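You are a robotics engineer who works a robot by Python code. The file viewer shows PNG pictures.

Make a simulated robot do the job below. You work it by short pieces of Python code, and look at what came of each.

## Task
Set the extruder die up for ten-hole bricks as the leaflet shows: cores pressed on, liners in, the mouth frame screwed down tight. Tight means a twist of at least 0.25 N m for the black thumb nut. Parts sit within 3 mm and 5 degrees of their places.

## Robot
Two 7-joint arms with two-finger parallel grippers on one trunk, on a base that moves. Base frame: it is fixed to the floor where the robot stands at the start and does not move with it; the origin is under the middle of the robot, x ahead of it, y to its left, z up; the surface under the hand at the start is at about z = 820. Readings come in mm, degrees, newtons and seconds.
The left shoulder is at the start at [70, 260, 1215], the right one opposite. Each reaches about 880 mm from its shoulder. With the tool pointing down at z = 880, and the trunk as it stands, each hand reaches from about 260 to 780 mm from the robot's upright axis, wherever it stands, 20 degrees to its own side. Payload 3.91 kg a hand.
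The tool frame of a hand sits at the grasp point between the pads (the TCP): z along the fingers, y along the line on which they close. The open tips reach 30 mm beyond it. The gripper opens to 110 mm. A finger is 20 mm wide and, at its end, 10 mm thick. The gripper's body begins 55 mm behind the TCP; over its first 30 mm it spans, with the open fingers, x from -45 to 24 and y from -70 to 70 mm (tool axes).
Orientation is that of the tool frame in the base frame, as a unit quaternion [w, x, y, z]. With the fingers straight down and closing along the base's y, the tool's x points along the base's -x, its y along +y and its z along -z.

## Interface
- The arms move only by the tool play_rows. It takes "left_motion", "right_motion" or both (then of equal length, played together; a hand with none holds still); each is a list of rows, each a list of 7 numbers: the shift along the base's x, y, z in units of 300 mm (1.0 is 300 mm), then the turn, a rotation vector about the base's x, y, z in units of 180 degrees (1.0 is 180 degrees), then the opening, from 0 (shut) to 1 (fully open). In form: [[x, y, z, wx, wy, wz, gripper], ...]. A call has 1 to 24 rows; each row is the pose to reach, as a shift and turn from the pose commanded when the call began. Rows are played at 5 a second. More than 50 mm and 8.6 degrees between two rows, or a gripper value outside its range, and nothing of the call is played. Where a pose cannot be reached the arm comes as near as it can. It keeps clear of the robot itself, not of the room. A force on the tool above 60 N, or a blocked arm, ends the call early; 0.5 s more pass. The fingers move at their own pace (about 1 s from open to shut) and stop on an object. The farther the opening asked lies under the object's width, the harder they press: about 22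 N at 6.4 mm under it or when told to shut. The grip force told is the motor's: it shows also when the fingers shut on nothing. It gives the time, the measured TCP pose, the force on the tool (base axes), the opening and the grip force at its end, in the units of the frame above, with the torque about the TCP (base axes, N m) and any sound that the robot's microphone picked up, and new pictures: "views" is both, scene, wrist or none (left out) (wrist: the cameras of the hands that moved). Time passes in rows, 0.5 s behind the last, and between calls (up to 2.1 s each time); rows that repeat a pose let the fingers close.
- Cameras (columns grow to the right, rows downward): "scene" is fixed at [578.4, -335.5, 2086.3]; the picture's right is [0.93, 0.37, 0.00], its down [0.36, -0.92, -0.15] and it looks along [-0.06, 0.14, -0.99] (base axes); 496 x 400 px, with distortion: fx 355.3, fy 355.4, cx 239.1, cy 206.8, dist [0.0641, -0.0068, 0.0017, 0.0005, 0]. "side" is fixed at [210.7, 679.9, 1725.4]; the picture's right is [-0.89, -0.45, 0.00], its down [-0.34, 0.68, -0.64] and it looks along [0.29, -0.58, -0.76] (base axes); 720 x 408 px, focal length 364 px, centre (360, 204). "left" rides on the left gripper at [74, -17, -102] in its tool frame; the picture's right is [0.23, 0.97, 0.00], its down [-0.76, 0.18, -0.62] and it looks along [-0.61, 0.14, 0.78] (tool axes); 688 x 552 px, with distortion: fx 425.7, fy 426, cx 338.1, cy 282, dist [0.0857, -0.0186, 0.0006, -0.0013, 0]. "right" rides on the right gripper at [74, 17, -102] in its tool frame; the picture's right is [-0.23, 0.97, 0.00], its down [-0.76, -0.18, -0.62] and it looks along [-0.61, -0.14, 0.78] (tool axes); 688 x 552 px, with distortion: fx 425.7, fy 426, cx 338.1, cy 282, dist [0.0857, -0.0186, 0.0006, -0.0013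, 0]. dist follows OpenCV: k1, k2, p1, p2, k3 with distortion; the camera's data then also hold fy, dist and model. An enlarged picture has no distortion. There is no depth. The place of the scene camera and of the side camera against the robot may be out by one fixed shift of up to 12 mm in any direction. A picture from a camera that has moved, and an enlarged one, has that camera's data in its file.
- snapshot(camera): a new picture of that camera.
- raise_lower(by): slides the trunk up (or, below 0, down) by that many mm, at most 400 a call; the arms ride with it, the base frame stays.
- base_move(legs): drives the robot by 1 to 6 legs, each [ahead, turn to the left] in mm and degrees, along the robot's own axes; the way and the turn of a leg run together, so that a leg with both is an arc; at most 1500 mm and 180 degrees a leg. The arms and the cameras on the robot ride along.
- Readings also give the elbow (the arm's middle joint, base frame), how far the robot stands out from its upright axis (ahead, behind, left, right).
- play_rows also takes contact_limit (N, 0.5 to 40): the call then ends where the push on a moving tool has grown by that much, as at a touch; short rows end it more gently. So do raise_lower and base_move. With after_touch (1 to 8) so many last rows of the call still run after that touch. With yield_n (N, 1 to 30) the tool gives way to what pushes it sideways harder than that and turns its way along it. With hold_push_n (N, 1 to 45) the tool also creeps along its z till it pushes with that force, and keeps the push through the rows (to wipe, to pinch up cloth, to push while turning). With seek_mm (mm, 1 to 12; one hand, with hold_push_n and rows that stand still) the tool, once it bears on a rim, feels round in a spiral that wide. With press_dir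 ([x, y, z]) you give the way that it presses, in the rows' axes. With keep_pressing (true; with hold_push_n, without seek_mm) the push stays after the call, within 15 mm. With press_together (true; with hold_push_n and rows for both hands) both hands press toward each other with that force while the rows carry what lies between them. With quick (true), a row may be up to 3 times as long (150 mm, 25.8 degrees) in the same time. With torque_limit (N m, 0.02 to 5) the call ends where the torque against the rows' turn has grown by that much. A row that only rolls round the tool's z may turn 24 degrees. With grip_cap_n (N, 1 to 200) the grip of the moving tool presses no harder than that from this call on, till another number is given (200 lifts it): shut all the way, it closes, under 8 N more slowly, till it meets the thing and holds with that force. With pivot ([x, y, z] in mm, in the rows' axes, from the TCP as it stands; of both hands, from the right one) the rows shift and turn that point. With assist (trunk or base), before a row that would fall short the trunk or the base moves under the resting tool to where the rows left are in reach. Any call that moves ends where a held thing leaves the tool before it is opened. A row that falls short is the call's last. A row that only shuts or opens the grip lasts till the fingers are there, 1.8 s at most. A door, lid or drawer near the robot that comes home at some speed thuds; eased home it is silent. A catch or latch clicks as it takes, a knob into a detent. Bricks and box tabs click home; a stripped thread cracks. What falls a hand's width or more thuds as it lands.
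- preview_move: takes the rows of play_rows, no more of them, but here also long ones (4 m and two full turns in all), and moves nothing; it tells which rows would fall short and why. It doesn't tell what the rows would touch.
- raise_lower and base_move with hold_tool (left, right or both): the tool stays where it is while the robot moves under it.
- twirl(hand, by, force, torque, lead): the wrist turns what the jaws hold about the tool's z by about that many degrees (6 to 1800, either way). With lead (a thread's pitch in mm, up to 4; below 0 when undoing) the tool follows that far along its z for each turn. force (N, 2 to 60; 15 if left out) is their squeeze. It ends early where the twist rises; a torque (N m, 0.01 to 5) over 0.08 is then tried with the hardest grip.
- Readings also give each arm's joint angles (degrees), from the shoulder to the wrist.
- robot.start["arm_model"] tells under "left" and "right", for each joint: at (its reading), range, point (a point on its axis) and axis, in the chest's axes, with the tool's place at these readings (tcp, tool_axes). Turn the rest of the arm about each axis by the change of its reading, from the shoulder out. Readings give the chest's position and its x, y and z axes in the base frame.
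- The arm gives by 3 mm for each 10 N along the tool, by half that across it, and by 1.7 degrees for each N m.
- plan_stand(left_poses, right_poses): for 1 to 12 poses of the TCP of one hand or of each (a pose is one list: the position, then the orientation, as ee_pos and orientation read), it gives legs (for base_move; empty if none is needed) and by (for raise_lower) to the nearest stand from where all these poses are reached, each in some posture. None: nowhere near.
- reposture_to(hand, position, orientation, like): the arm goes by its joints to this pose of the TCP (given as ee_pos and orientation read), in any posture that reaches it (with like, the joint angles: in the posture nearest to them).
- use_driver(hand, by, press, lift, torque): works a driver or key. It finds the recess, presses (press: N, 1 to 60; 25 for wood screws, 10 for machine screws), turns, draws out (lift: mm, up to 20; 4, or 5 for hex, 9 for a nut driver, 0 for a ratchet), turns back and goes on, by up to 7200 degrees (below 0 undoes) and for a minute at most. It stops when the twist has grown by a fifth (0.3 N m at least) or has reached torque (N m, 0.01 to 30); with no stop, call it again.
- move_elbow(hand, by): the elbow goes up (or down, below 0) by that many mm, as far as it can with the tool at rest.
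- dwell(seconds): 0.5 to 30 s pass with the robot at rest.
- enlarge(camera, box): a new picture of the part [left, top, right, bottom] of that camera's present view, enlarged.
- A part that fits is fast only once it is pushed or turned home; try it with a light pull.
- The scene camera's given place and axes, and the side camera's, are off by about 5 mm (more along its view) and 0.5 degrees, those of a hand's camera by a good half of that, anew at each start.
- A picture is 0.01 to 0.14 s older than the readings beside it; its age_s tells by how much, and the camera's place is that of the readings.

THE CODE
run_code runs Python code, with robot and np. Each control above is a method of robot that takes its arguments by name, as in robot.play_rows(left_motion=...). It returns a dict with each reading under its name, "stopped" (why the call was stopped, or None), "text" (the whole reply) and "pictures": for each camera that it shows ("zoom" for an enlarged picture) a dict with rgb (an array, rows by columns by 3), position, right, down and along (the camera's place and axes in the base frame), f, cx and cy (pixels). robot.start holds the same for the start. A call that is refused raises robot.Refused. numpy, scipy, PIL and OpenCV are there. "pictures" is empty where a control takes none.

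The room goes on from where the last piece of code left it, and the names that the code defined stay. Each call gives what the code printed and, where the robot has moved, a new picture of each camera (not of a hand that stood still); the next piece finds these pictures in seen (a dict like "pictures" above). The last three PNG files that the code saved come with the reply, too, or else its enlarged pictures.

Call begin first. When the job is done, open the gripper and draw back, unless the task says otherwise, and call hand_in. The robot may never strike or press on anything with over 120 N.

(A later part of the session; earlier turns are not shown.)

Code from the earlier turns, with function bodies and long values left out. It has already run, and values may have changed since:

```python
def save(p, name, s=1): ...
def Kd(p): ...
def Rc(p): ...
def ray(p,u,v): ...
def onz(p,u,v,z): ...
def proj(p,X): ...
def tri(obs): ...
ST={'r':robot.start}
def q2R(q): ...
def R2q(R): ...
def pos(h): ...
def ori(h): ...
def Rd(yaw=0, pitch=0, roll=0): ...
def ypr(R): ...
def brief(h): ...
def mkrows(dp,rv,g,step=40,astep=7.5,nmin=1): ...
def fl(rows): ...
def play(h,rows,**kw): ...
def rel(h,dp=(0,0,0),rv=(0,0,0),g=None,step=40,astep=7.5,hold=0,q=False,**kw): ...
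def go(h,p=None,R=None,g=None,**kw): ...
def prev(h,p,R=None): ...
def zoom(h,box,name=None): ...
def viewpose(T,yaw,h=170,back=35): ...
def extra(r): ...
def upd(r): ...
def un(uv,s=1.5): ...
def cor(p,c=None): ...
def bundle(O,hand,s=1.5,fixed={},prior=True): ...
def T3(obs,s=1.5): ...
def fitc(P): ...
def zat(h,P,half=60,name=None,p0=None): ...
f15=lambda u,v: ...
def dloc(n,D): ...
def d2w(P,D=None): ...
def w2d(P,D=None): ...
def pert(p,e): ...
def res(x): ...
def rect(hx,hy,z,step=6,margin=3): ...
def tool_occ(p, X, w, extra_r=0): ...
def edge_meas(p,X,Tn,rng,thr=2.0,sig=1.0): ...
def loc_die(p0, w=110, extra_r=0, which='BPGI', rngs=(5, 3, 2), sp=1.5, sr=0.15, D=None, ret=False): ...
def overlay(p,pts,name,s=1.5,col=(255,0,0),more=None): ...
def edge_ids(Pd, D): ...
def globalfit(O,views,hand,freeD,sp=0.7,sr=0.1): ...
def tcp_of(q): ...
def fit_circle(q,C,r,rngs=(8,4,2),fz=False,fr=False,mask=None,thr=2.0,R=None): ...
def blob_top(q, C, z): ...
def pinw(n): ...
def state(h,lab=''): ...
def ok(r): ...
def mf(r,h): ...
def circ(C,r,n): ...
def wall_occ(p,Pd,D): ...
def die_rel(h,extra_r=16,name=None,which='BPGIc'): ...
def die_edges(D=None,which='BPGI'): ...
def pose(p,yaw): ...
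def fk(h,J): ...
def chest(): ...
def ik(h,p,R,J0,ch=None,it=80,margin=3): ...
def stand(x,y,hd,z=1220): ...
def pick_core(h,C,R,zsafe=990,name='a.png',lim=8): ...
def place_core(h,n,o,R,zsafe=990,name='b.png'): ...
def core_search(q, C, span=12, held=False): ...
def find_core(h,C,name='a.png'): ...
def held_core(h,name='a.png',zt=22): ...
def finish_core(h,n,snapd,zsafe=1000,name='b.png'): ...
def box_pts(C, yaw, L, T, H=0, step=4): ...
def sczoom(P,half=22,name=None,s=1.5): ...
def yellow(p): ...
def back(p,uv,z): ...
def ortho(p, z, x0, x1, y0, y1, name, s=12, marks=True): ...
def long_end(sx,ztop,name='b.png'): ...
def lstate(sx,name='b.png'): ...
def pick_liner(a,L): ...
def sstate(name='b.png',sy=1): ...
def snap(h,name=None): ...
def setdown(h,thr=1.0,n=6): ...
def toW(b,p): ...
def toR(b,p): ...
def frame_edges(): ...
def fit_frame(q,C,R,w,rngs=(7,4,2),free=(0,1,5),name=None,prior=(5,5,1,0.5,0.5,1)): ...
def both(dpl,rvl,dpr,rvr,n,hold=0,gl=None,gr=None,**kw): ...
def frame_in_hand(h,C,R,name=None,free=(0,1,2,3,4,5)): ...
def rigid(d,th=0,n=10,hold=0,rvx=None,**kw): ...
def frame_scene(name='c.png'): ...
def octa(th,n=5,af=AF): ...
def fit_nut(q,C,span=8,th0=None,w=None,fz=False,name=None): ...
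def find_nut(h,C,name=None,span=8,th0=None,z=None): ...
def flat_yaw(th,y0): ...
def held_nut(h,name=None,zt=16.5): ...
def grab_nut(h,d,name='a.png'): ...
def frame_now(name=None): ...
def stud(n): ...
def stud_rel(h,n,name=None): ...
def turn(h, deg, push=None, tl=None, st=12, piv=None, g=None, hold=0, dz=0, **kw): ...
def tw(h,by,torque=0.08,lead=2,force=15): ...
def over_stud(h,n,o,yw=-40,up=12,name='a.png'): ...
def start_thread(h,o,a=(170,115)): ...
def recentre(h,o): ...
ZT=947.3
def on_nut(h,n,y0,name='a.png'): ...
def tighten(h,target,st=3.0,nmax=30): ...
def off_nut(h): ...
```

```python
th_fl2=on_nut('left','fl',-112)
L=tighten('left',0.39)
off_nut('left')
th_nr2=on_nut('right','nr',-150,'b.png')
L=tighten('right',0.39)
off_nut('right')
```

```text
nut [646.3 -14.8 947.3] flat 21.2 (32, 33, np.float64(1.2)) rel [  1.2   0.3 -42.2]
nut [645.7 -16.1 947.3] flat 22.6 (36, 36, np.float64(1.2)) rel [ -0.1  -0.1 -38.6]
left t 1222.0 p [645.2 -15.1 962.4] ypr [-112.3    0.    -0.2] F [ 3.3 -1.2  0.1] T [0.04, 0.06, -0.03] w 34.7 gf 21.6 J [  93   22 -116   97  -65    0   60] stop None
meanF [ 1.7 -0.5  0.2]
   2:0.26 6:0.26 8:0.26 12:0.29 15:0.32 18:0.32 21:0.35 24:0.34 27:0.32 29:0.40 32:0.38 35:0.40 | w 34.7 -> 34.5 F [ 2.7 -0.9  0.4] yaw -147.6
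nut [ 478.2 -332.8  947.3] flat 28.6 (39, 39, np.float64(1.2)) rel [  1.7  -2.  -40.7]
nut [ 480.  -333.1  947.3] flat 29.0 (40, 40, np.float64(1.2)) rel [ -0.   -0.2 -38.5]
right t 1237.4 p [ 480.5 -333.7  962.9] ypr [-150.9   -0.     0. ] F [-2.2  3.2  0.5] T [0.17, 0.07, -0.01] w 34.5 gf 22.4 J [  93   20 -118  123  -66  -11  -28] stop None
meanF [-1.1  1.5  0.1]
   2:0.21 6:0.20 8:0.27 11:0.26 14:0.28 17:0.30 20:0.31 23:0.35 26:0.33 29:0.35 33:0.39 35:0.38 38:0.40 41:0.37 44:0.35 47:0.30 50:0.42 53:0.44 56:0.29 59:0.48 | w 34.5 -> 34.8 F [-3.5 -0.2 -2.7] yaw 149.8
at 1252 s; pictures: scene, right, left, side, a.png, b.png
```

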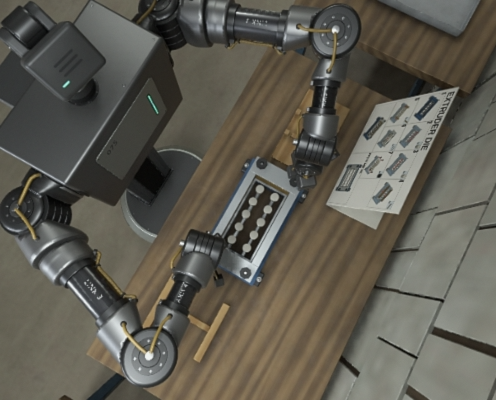

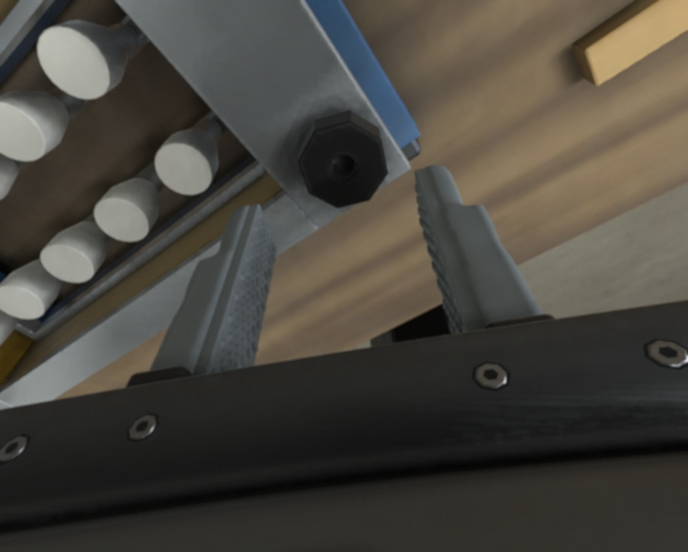

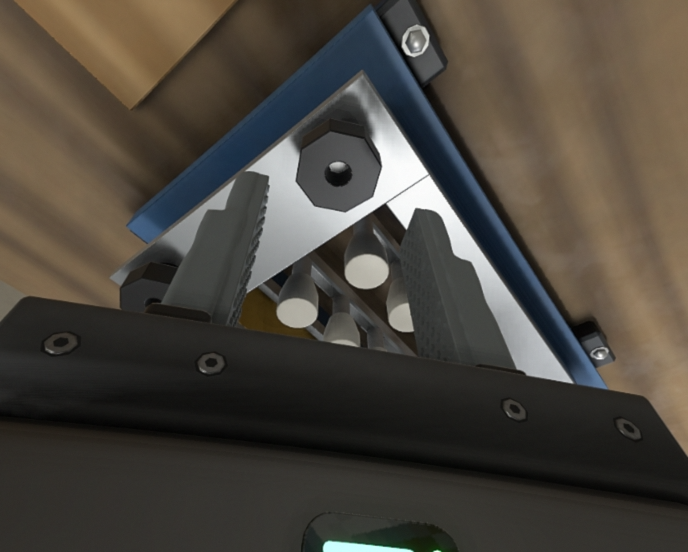

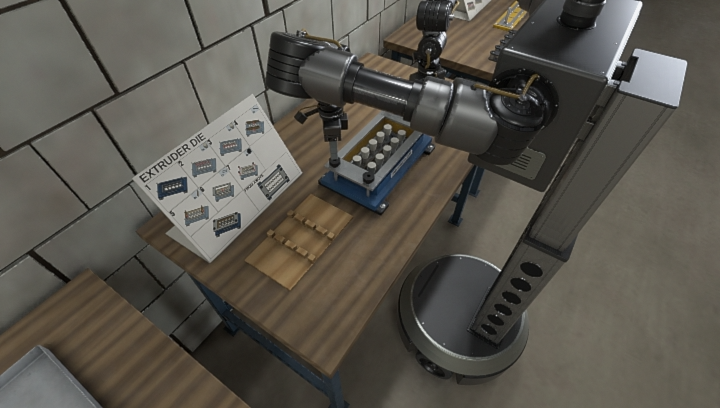

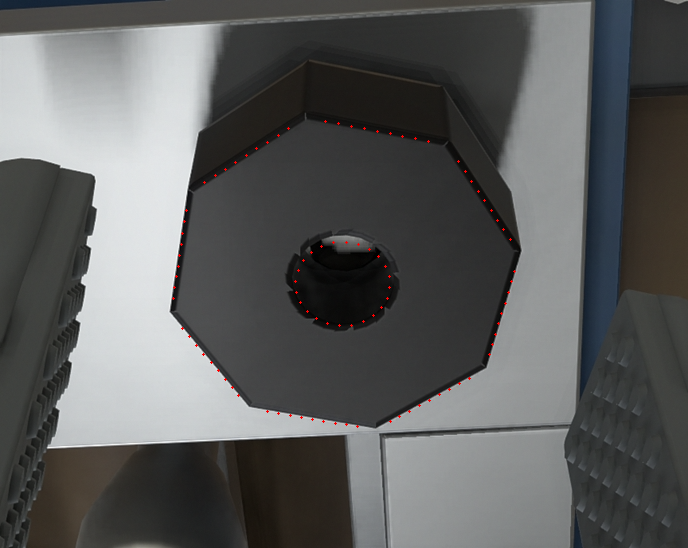

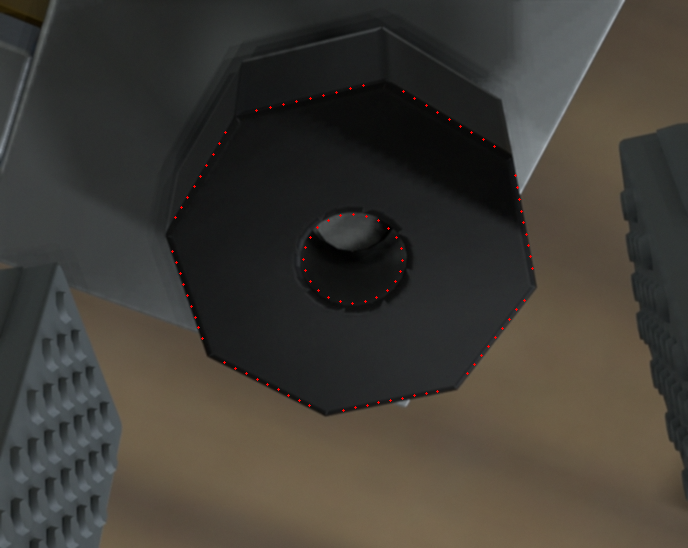

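```python
def test_nut(h,n,y0):
    th=on_nut(h,n,y0,None); y1=ypr(ori(h))[0]; ax=ori(h).apply([0,0,1]); L=[]
    for i in range(10):
        r=play(h,[[0,0,0,*(ax*1.0/180),0.0]]*2); T=r[h+'_wrist_torque'][2]; L.append(T)
        if T>=0.31: break
    print(n,'twist per 1 deg step',L,'hand turned',round((y1-ypr(ori(h))[0]+180)%360-180,1), 'heard' in r and r['heard'])
    off_nut(h)
    ok(rel(h,(0,0,-24),step=12,hold=1,q=True))
    s=stud(n); C,th2,d=find_nut(h,s,None,span=4,th0=th,z=ZT); print(n,'flat before/after',round(th,1),round(th2,1))
    ok(rel(h,(0,0,24),step=12,q=True))
test_nut('right','nr',-165)
test_nut('left','fl',-148)
test_nut('right','fr',-150)
test_nut('left','nl',-108)
```

```text
nut [ 479.1 -332.9  947.3] flat 14.5 (36, 36, np.float64(1.2)) rel [  2.6   0.5 -40.7]
nut [ 480.9 -333.1  947.3] flat 15.9 (40, 40, np.float64(1.2)) rel [ -0.7   0.7 -38.5]
right t 1257.2 p [ 481.3 -333.1  963.8] ypr [-164.3   -0.2    0. ] F [-0.1  1.8  0. ] T [0.03, 0.0, 0.02] w 34.4 gf 22.7 J [  91   21 -115  122  -68  -12  -15] stop None
meanF [-0.6  0.8  0.1]
nr twist per 1 deg step [0.2, 0.37] hand turned 0.9 False
nut [ 480.3 -334.   947.3] flat 15.1 (40, 40, np.float64(1.2)) rel [  0.    0.1 -41.3]
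nr flat before/after 15.9 15.1
nut [646.3 -15.1 947.3] flat 35.5 (26, 27, np.float64(1.2)) rel [  3.6  -1.6 -39.8]
nut [645.3 -16.4 947.3] flat 32.4 (35, 35, np.float64(1.2)) rel [ -1.2  -0.1 -40.4]
left t 1266.6 p [646.8 -15.2 960.6] ypr [-147.6   -0.3   -0. ] F [-1.7  1.7  0.8] T [0.0, -0.04, -0.02] w 34.5 gf 21.8 J [  94   20 -120   96  -61    1   26] stop None
meanF [-1.   1.6  0.6]
fl twist per 1 deg step [0.32] hand turned 0.3 False
nut [645.3 -15.7 947.3] flat 32.4 (37, 39, np.float64(1.2)) rel [ -0.8  -0.8 -40. ]
fl flat before/after 32.4 32.4
nut [ 603.1 -348.3  947.3] flat 31.8 (40, 40, np.float64(1.2)) rel [  2.9   0.4 -40.9]
nut [ 603.  -348.9  947.3] flat 31.9 (32, 32, np.float64(1.2)) rel [ -1.   -0.1 -39.1]
right t 1277.3 p [ 604.3 -348.2  962.9] ypr [-147.8    0.2   -0.3] F [-1.1  2.5  0.8] T [-0.04, -0.05, -0.01] w 34.6 gf 21.9 J [  93   18 -117   94  -64    1  -55] stop None
meanF [-1.1  1.4  0. ]
fr twist per 1 deg step [0.3, 0.38] hand turned 1.3 False
nut [ 602.6 -349.3  947.3] flat 30.5 (30, 30, np.float64(1.2)) rel [  0.   -0.8 -43.3]
fr flat before/after 31.9 30.5
nut [522.6  -0.  947.3] flat 26.2 (30, 30, np.float64(1.2)) rel [  1.2  -1.1 -41.9]
nut [523.2   0.3 947.3] flat 27.7 (40, 40, np.float64(1.2)) rel [ -1.4   1.  -39.1]
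left t 1288.8 p [523.1   0.5 962. ] ypr [-107.1    0.2    0. ] F [-2.  -0.3 -0.3] T [0.01, 0.03, 0.0] w 34.5 gf 22.0 J [  90   24 -117  123  -67  -14   86] stop None
meanF [-0.7  0.4  0.2]
nl twist per 1 deg step [0.36] hand turned 0.3 False
nut [522.4  -0.4 947.3] flat 27.3 (40, 40, np.float64(1.2)) rel [  0.7   1.1 -40.7]
nl flat before/after 27.7 27.3
at 1293 s; pictures: scene, right, left, side, 1241_zoom.png, 1244_zoom.png, 1252_zoom.png
```

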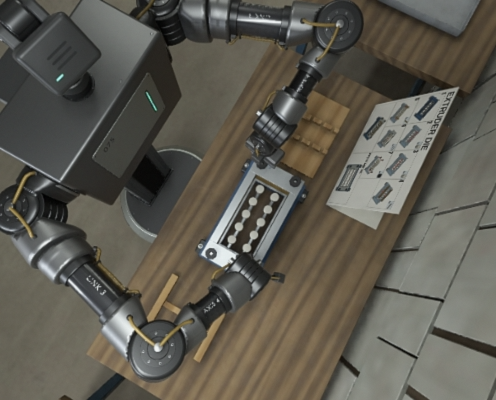

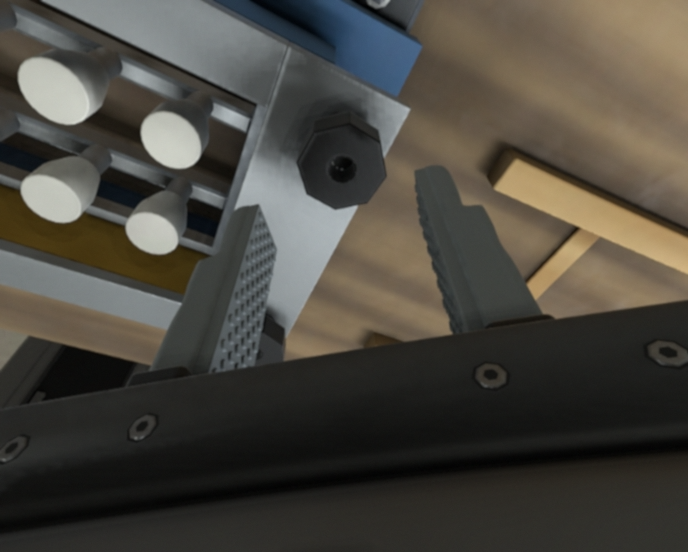

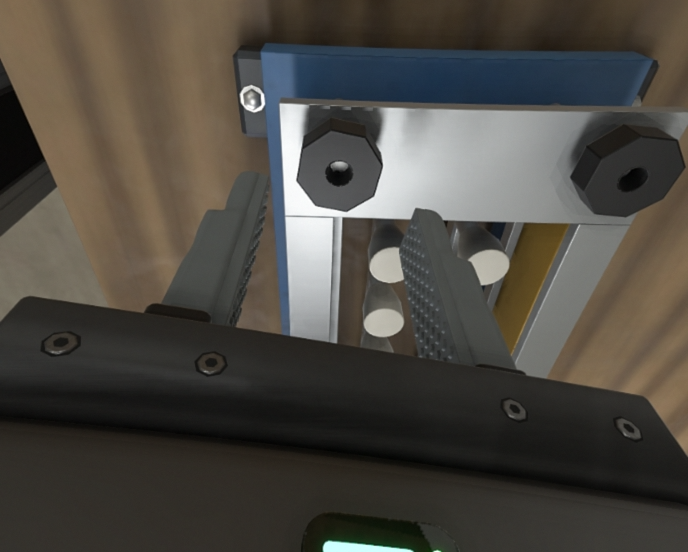

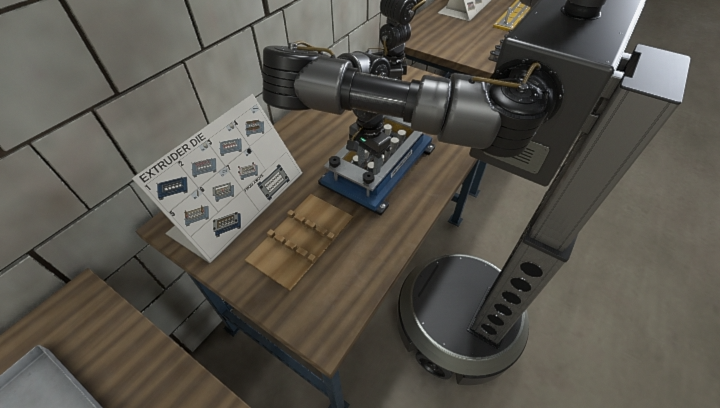

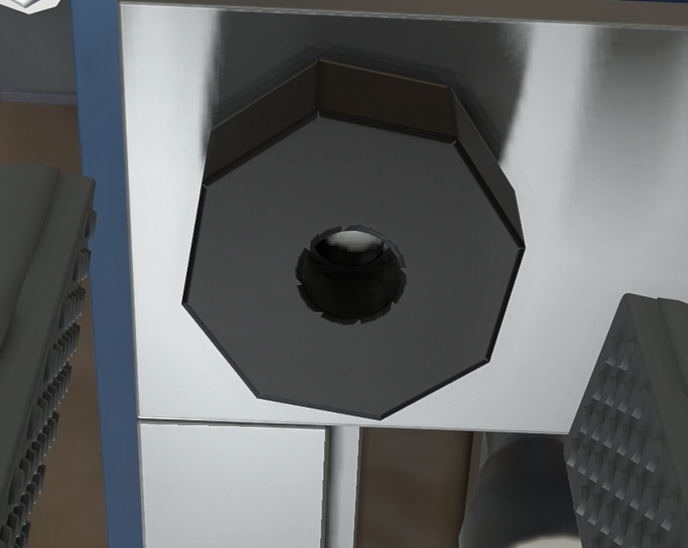

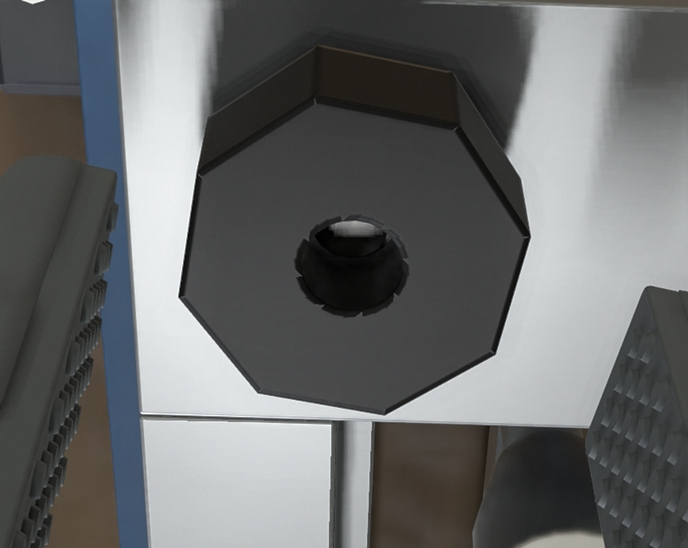

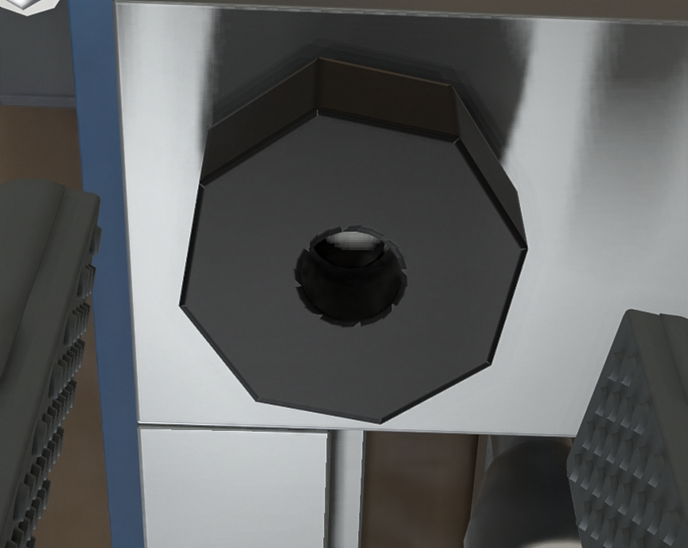

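```python
ok(rel('left',(0,0,70),step=25,q=True)); ok(rel('right',(0,0,70),step=25,q=True))
ok(go('left',[540,210,1120],Rd(-110),g=1.0))
ok(go('right',[480,-540,1120],Rd(-150),g=1.0))
z=zoom('scene',[185,145,325,295]); save(z,'a.png',1.5)
z=zoom('side',[305,100,445,220]); save(z,'b.png',1.5)
z=zoom('side',[140,85,310,265]); save(z,'c.png',2)
frame_now('d.png') if False else None
```

```text
left t 1297.4 p [ 543.4  209.9 1117.8] ypr [-109.5   -0.1    0.2] F [-0.7  0.9 -0.2] T [0.0, 0.0, 0.01] w 109.8 gf 0.1 J [ 121   62 -121  132  -78    8   56] stop None
right t 1299.2 p [ 479.2 -539.8 1119.7] ypr [-149.9    0.1   -0.1] F [0.  0.9 0.1] T [0.01, 0.04, -0.03] w 109.5 gf 0.1 J [ 119   54 -122  125  -74    9  -60] stop None
at 1299 s; pictures: scene, right, left, side, a.png, b.png, c.png
```

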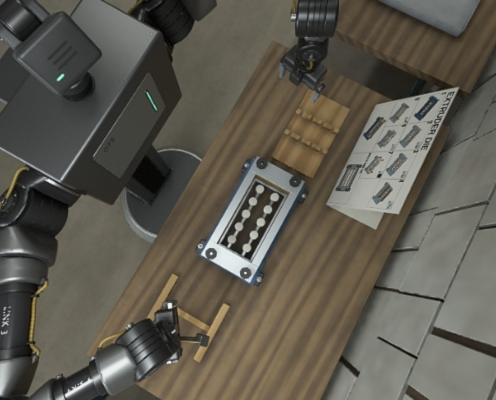

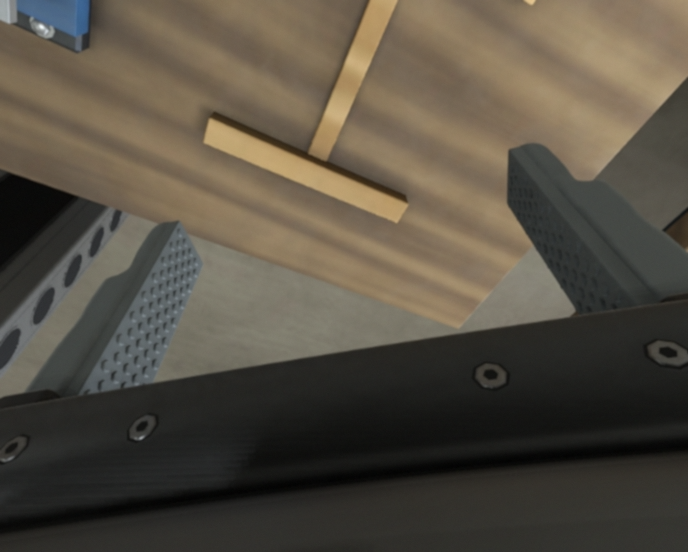

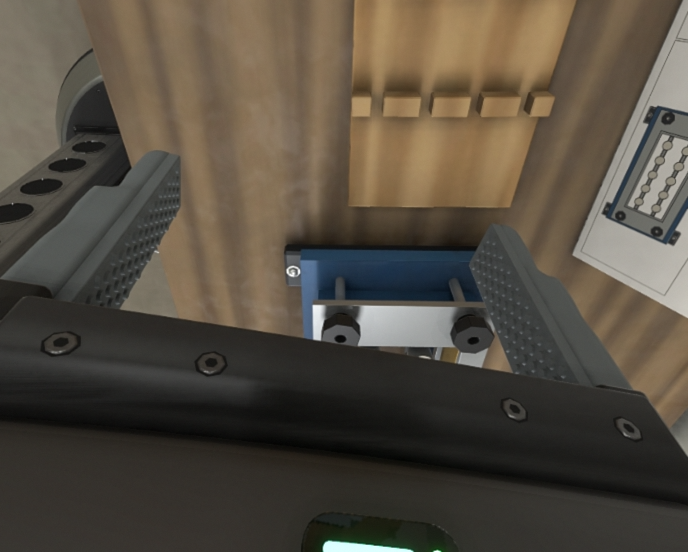

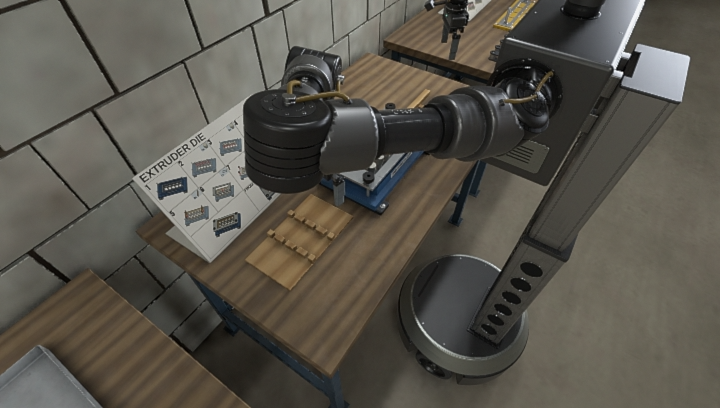

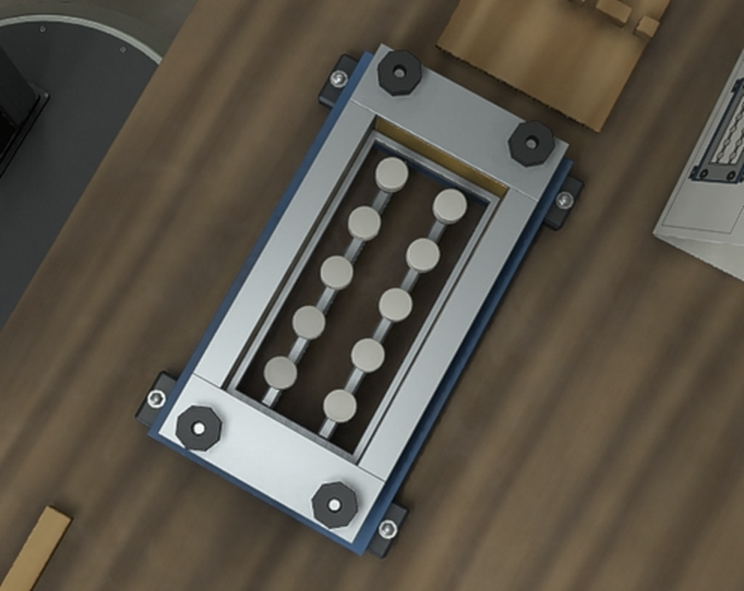

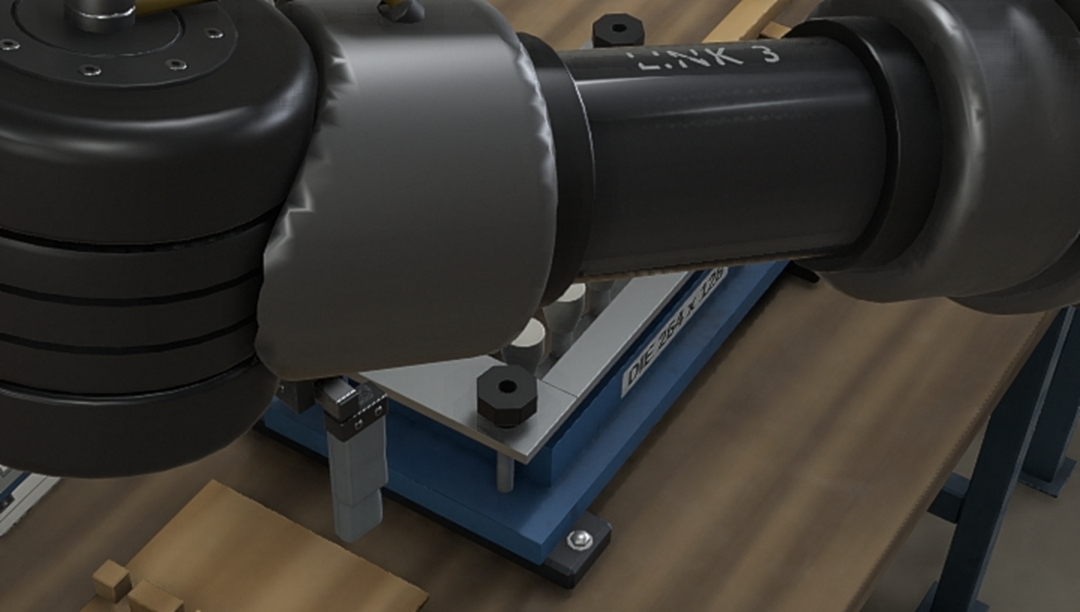

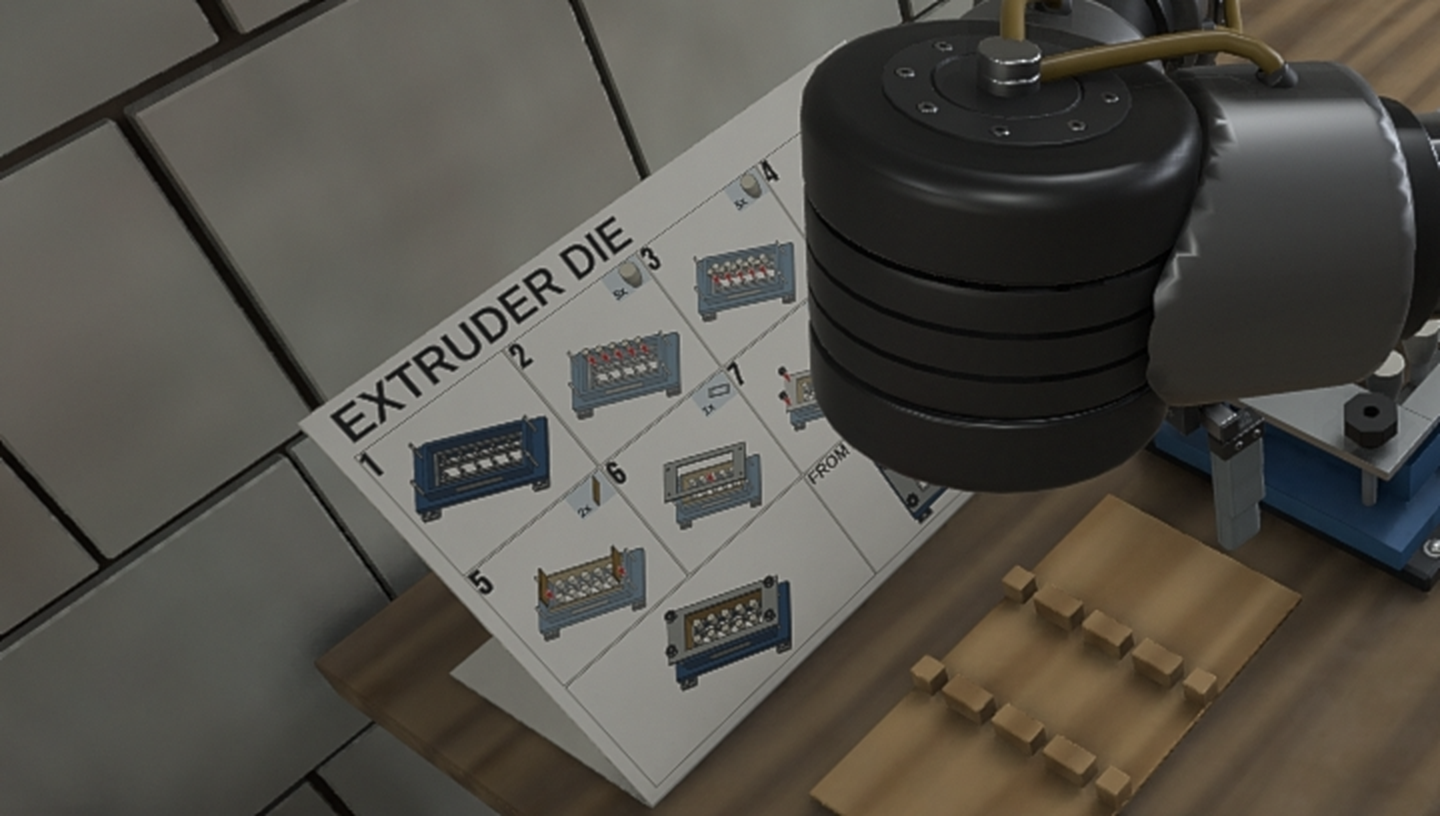

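```python
print(frame_now('a.png'))
```

```text
scene: frame in die [0.02, 0.26, 923.3] yaw err -0.17 (409, 482)
(array([ 562.1, -174.7,  923.3]), Rotation.from_matrix(array([[ 1. ,  0.1,  0. ],
                            [-0.1,  1. , -0. ],
                            [-0. ,  0. ,  1. ]])))
at 1299 s; pictures: a.png
```

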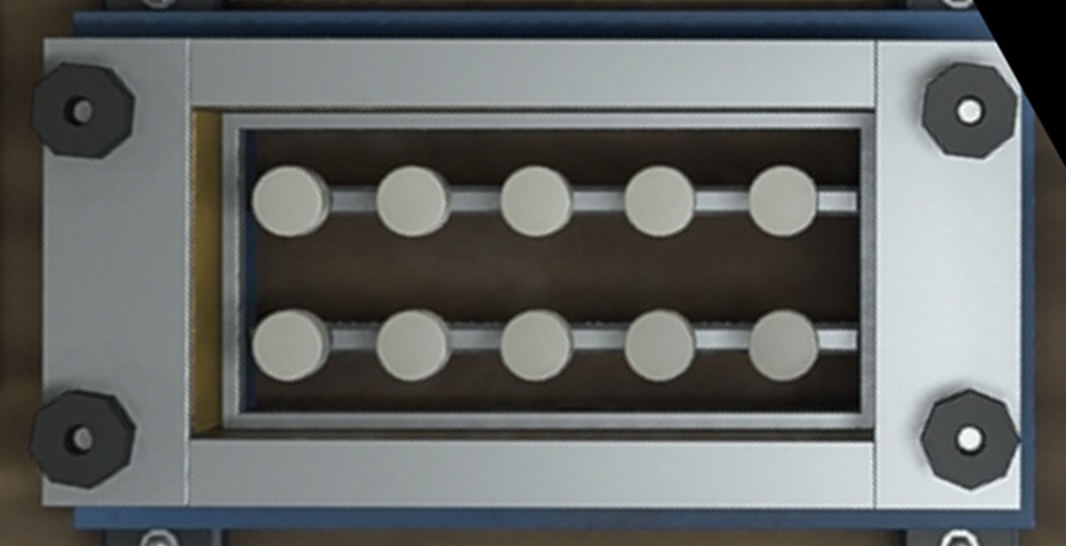

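Request:
hand_in()

```text
Handed in.
```

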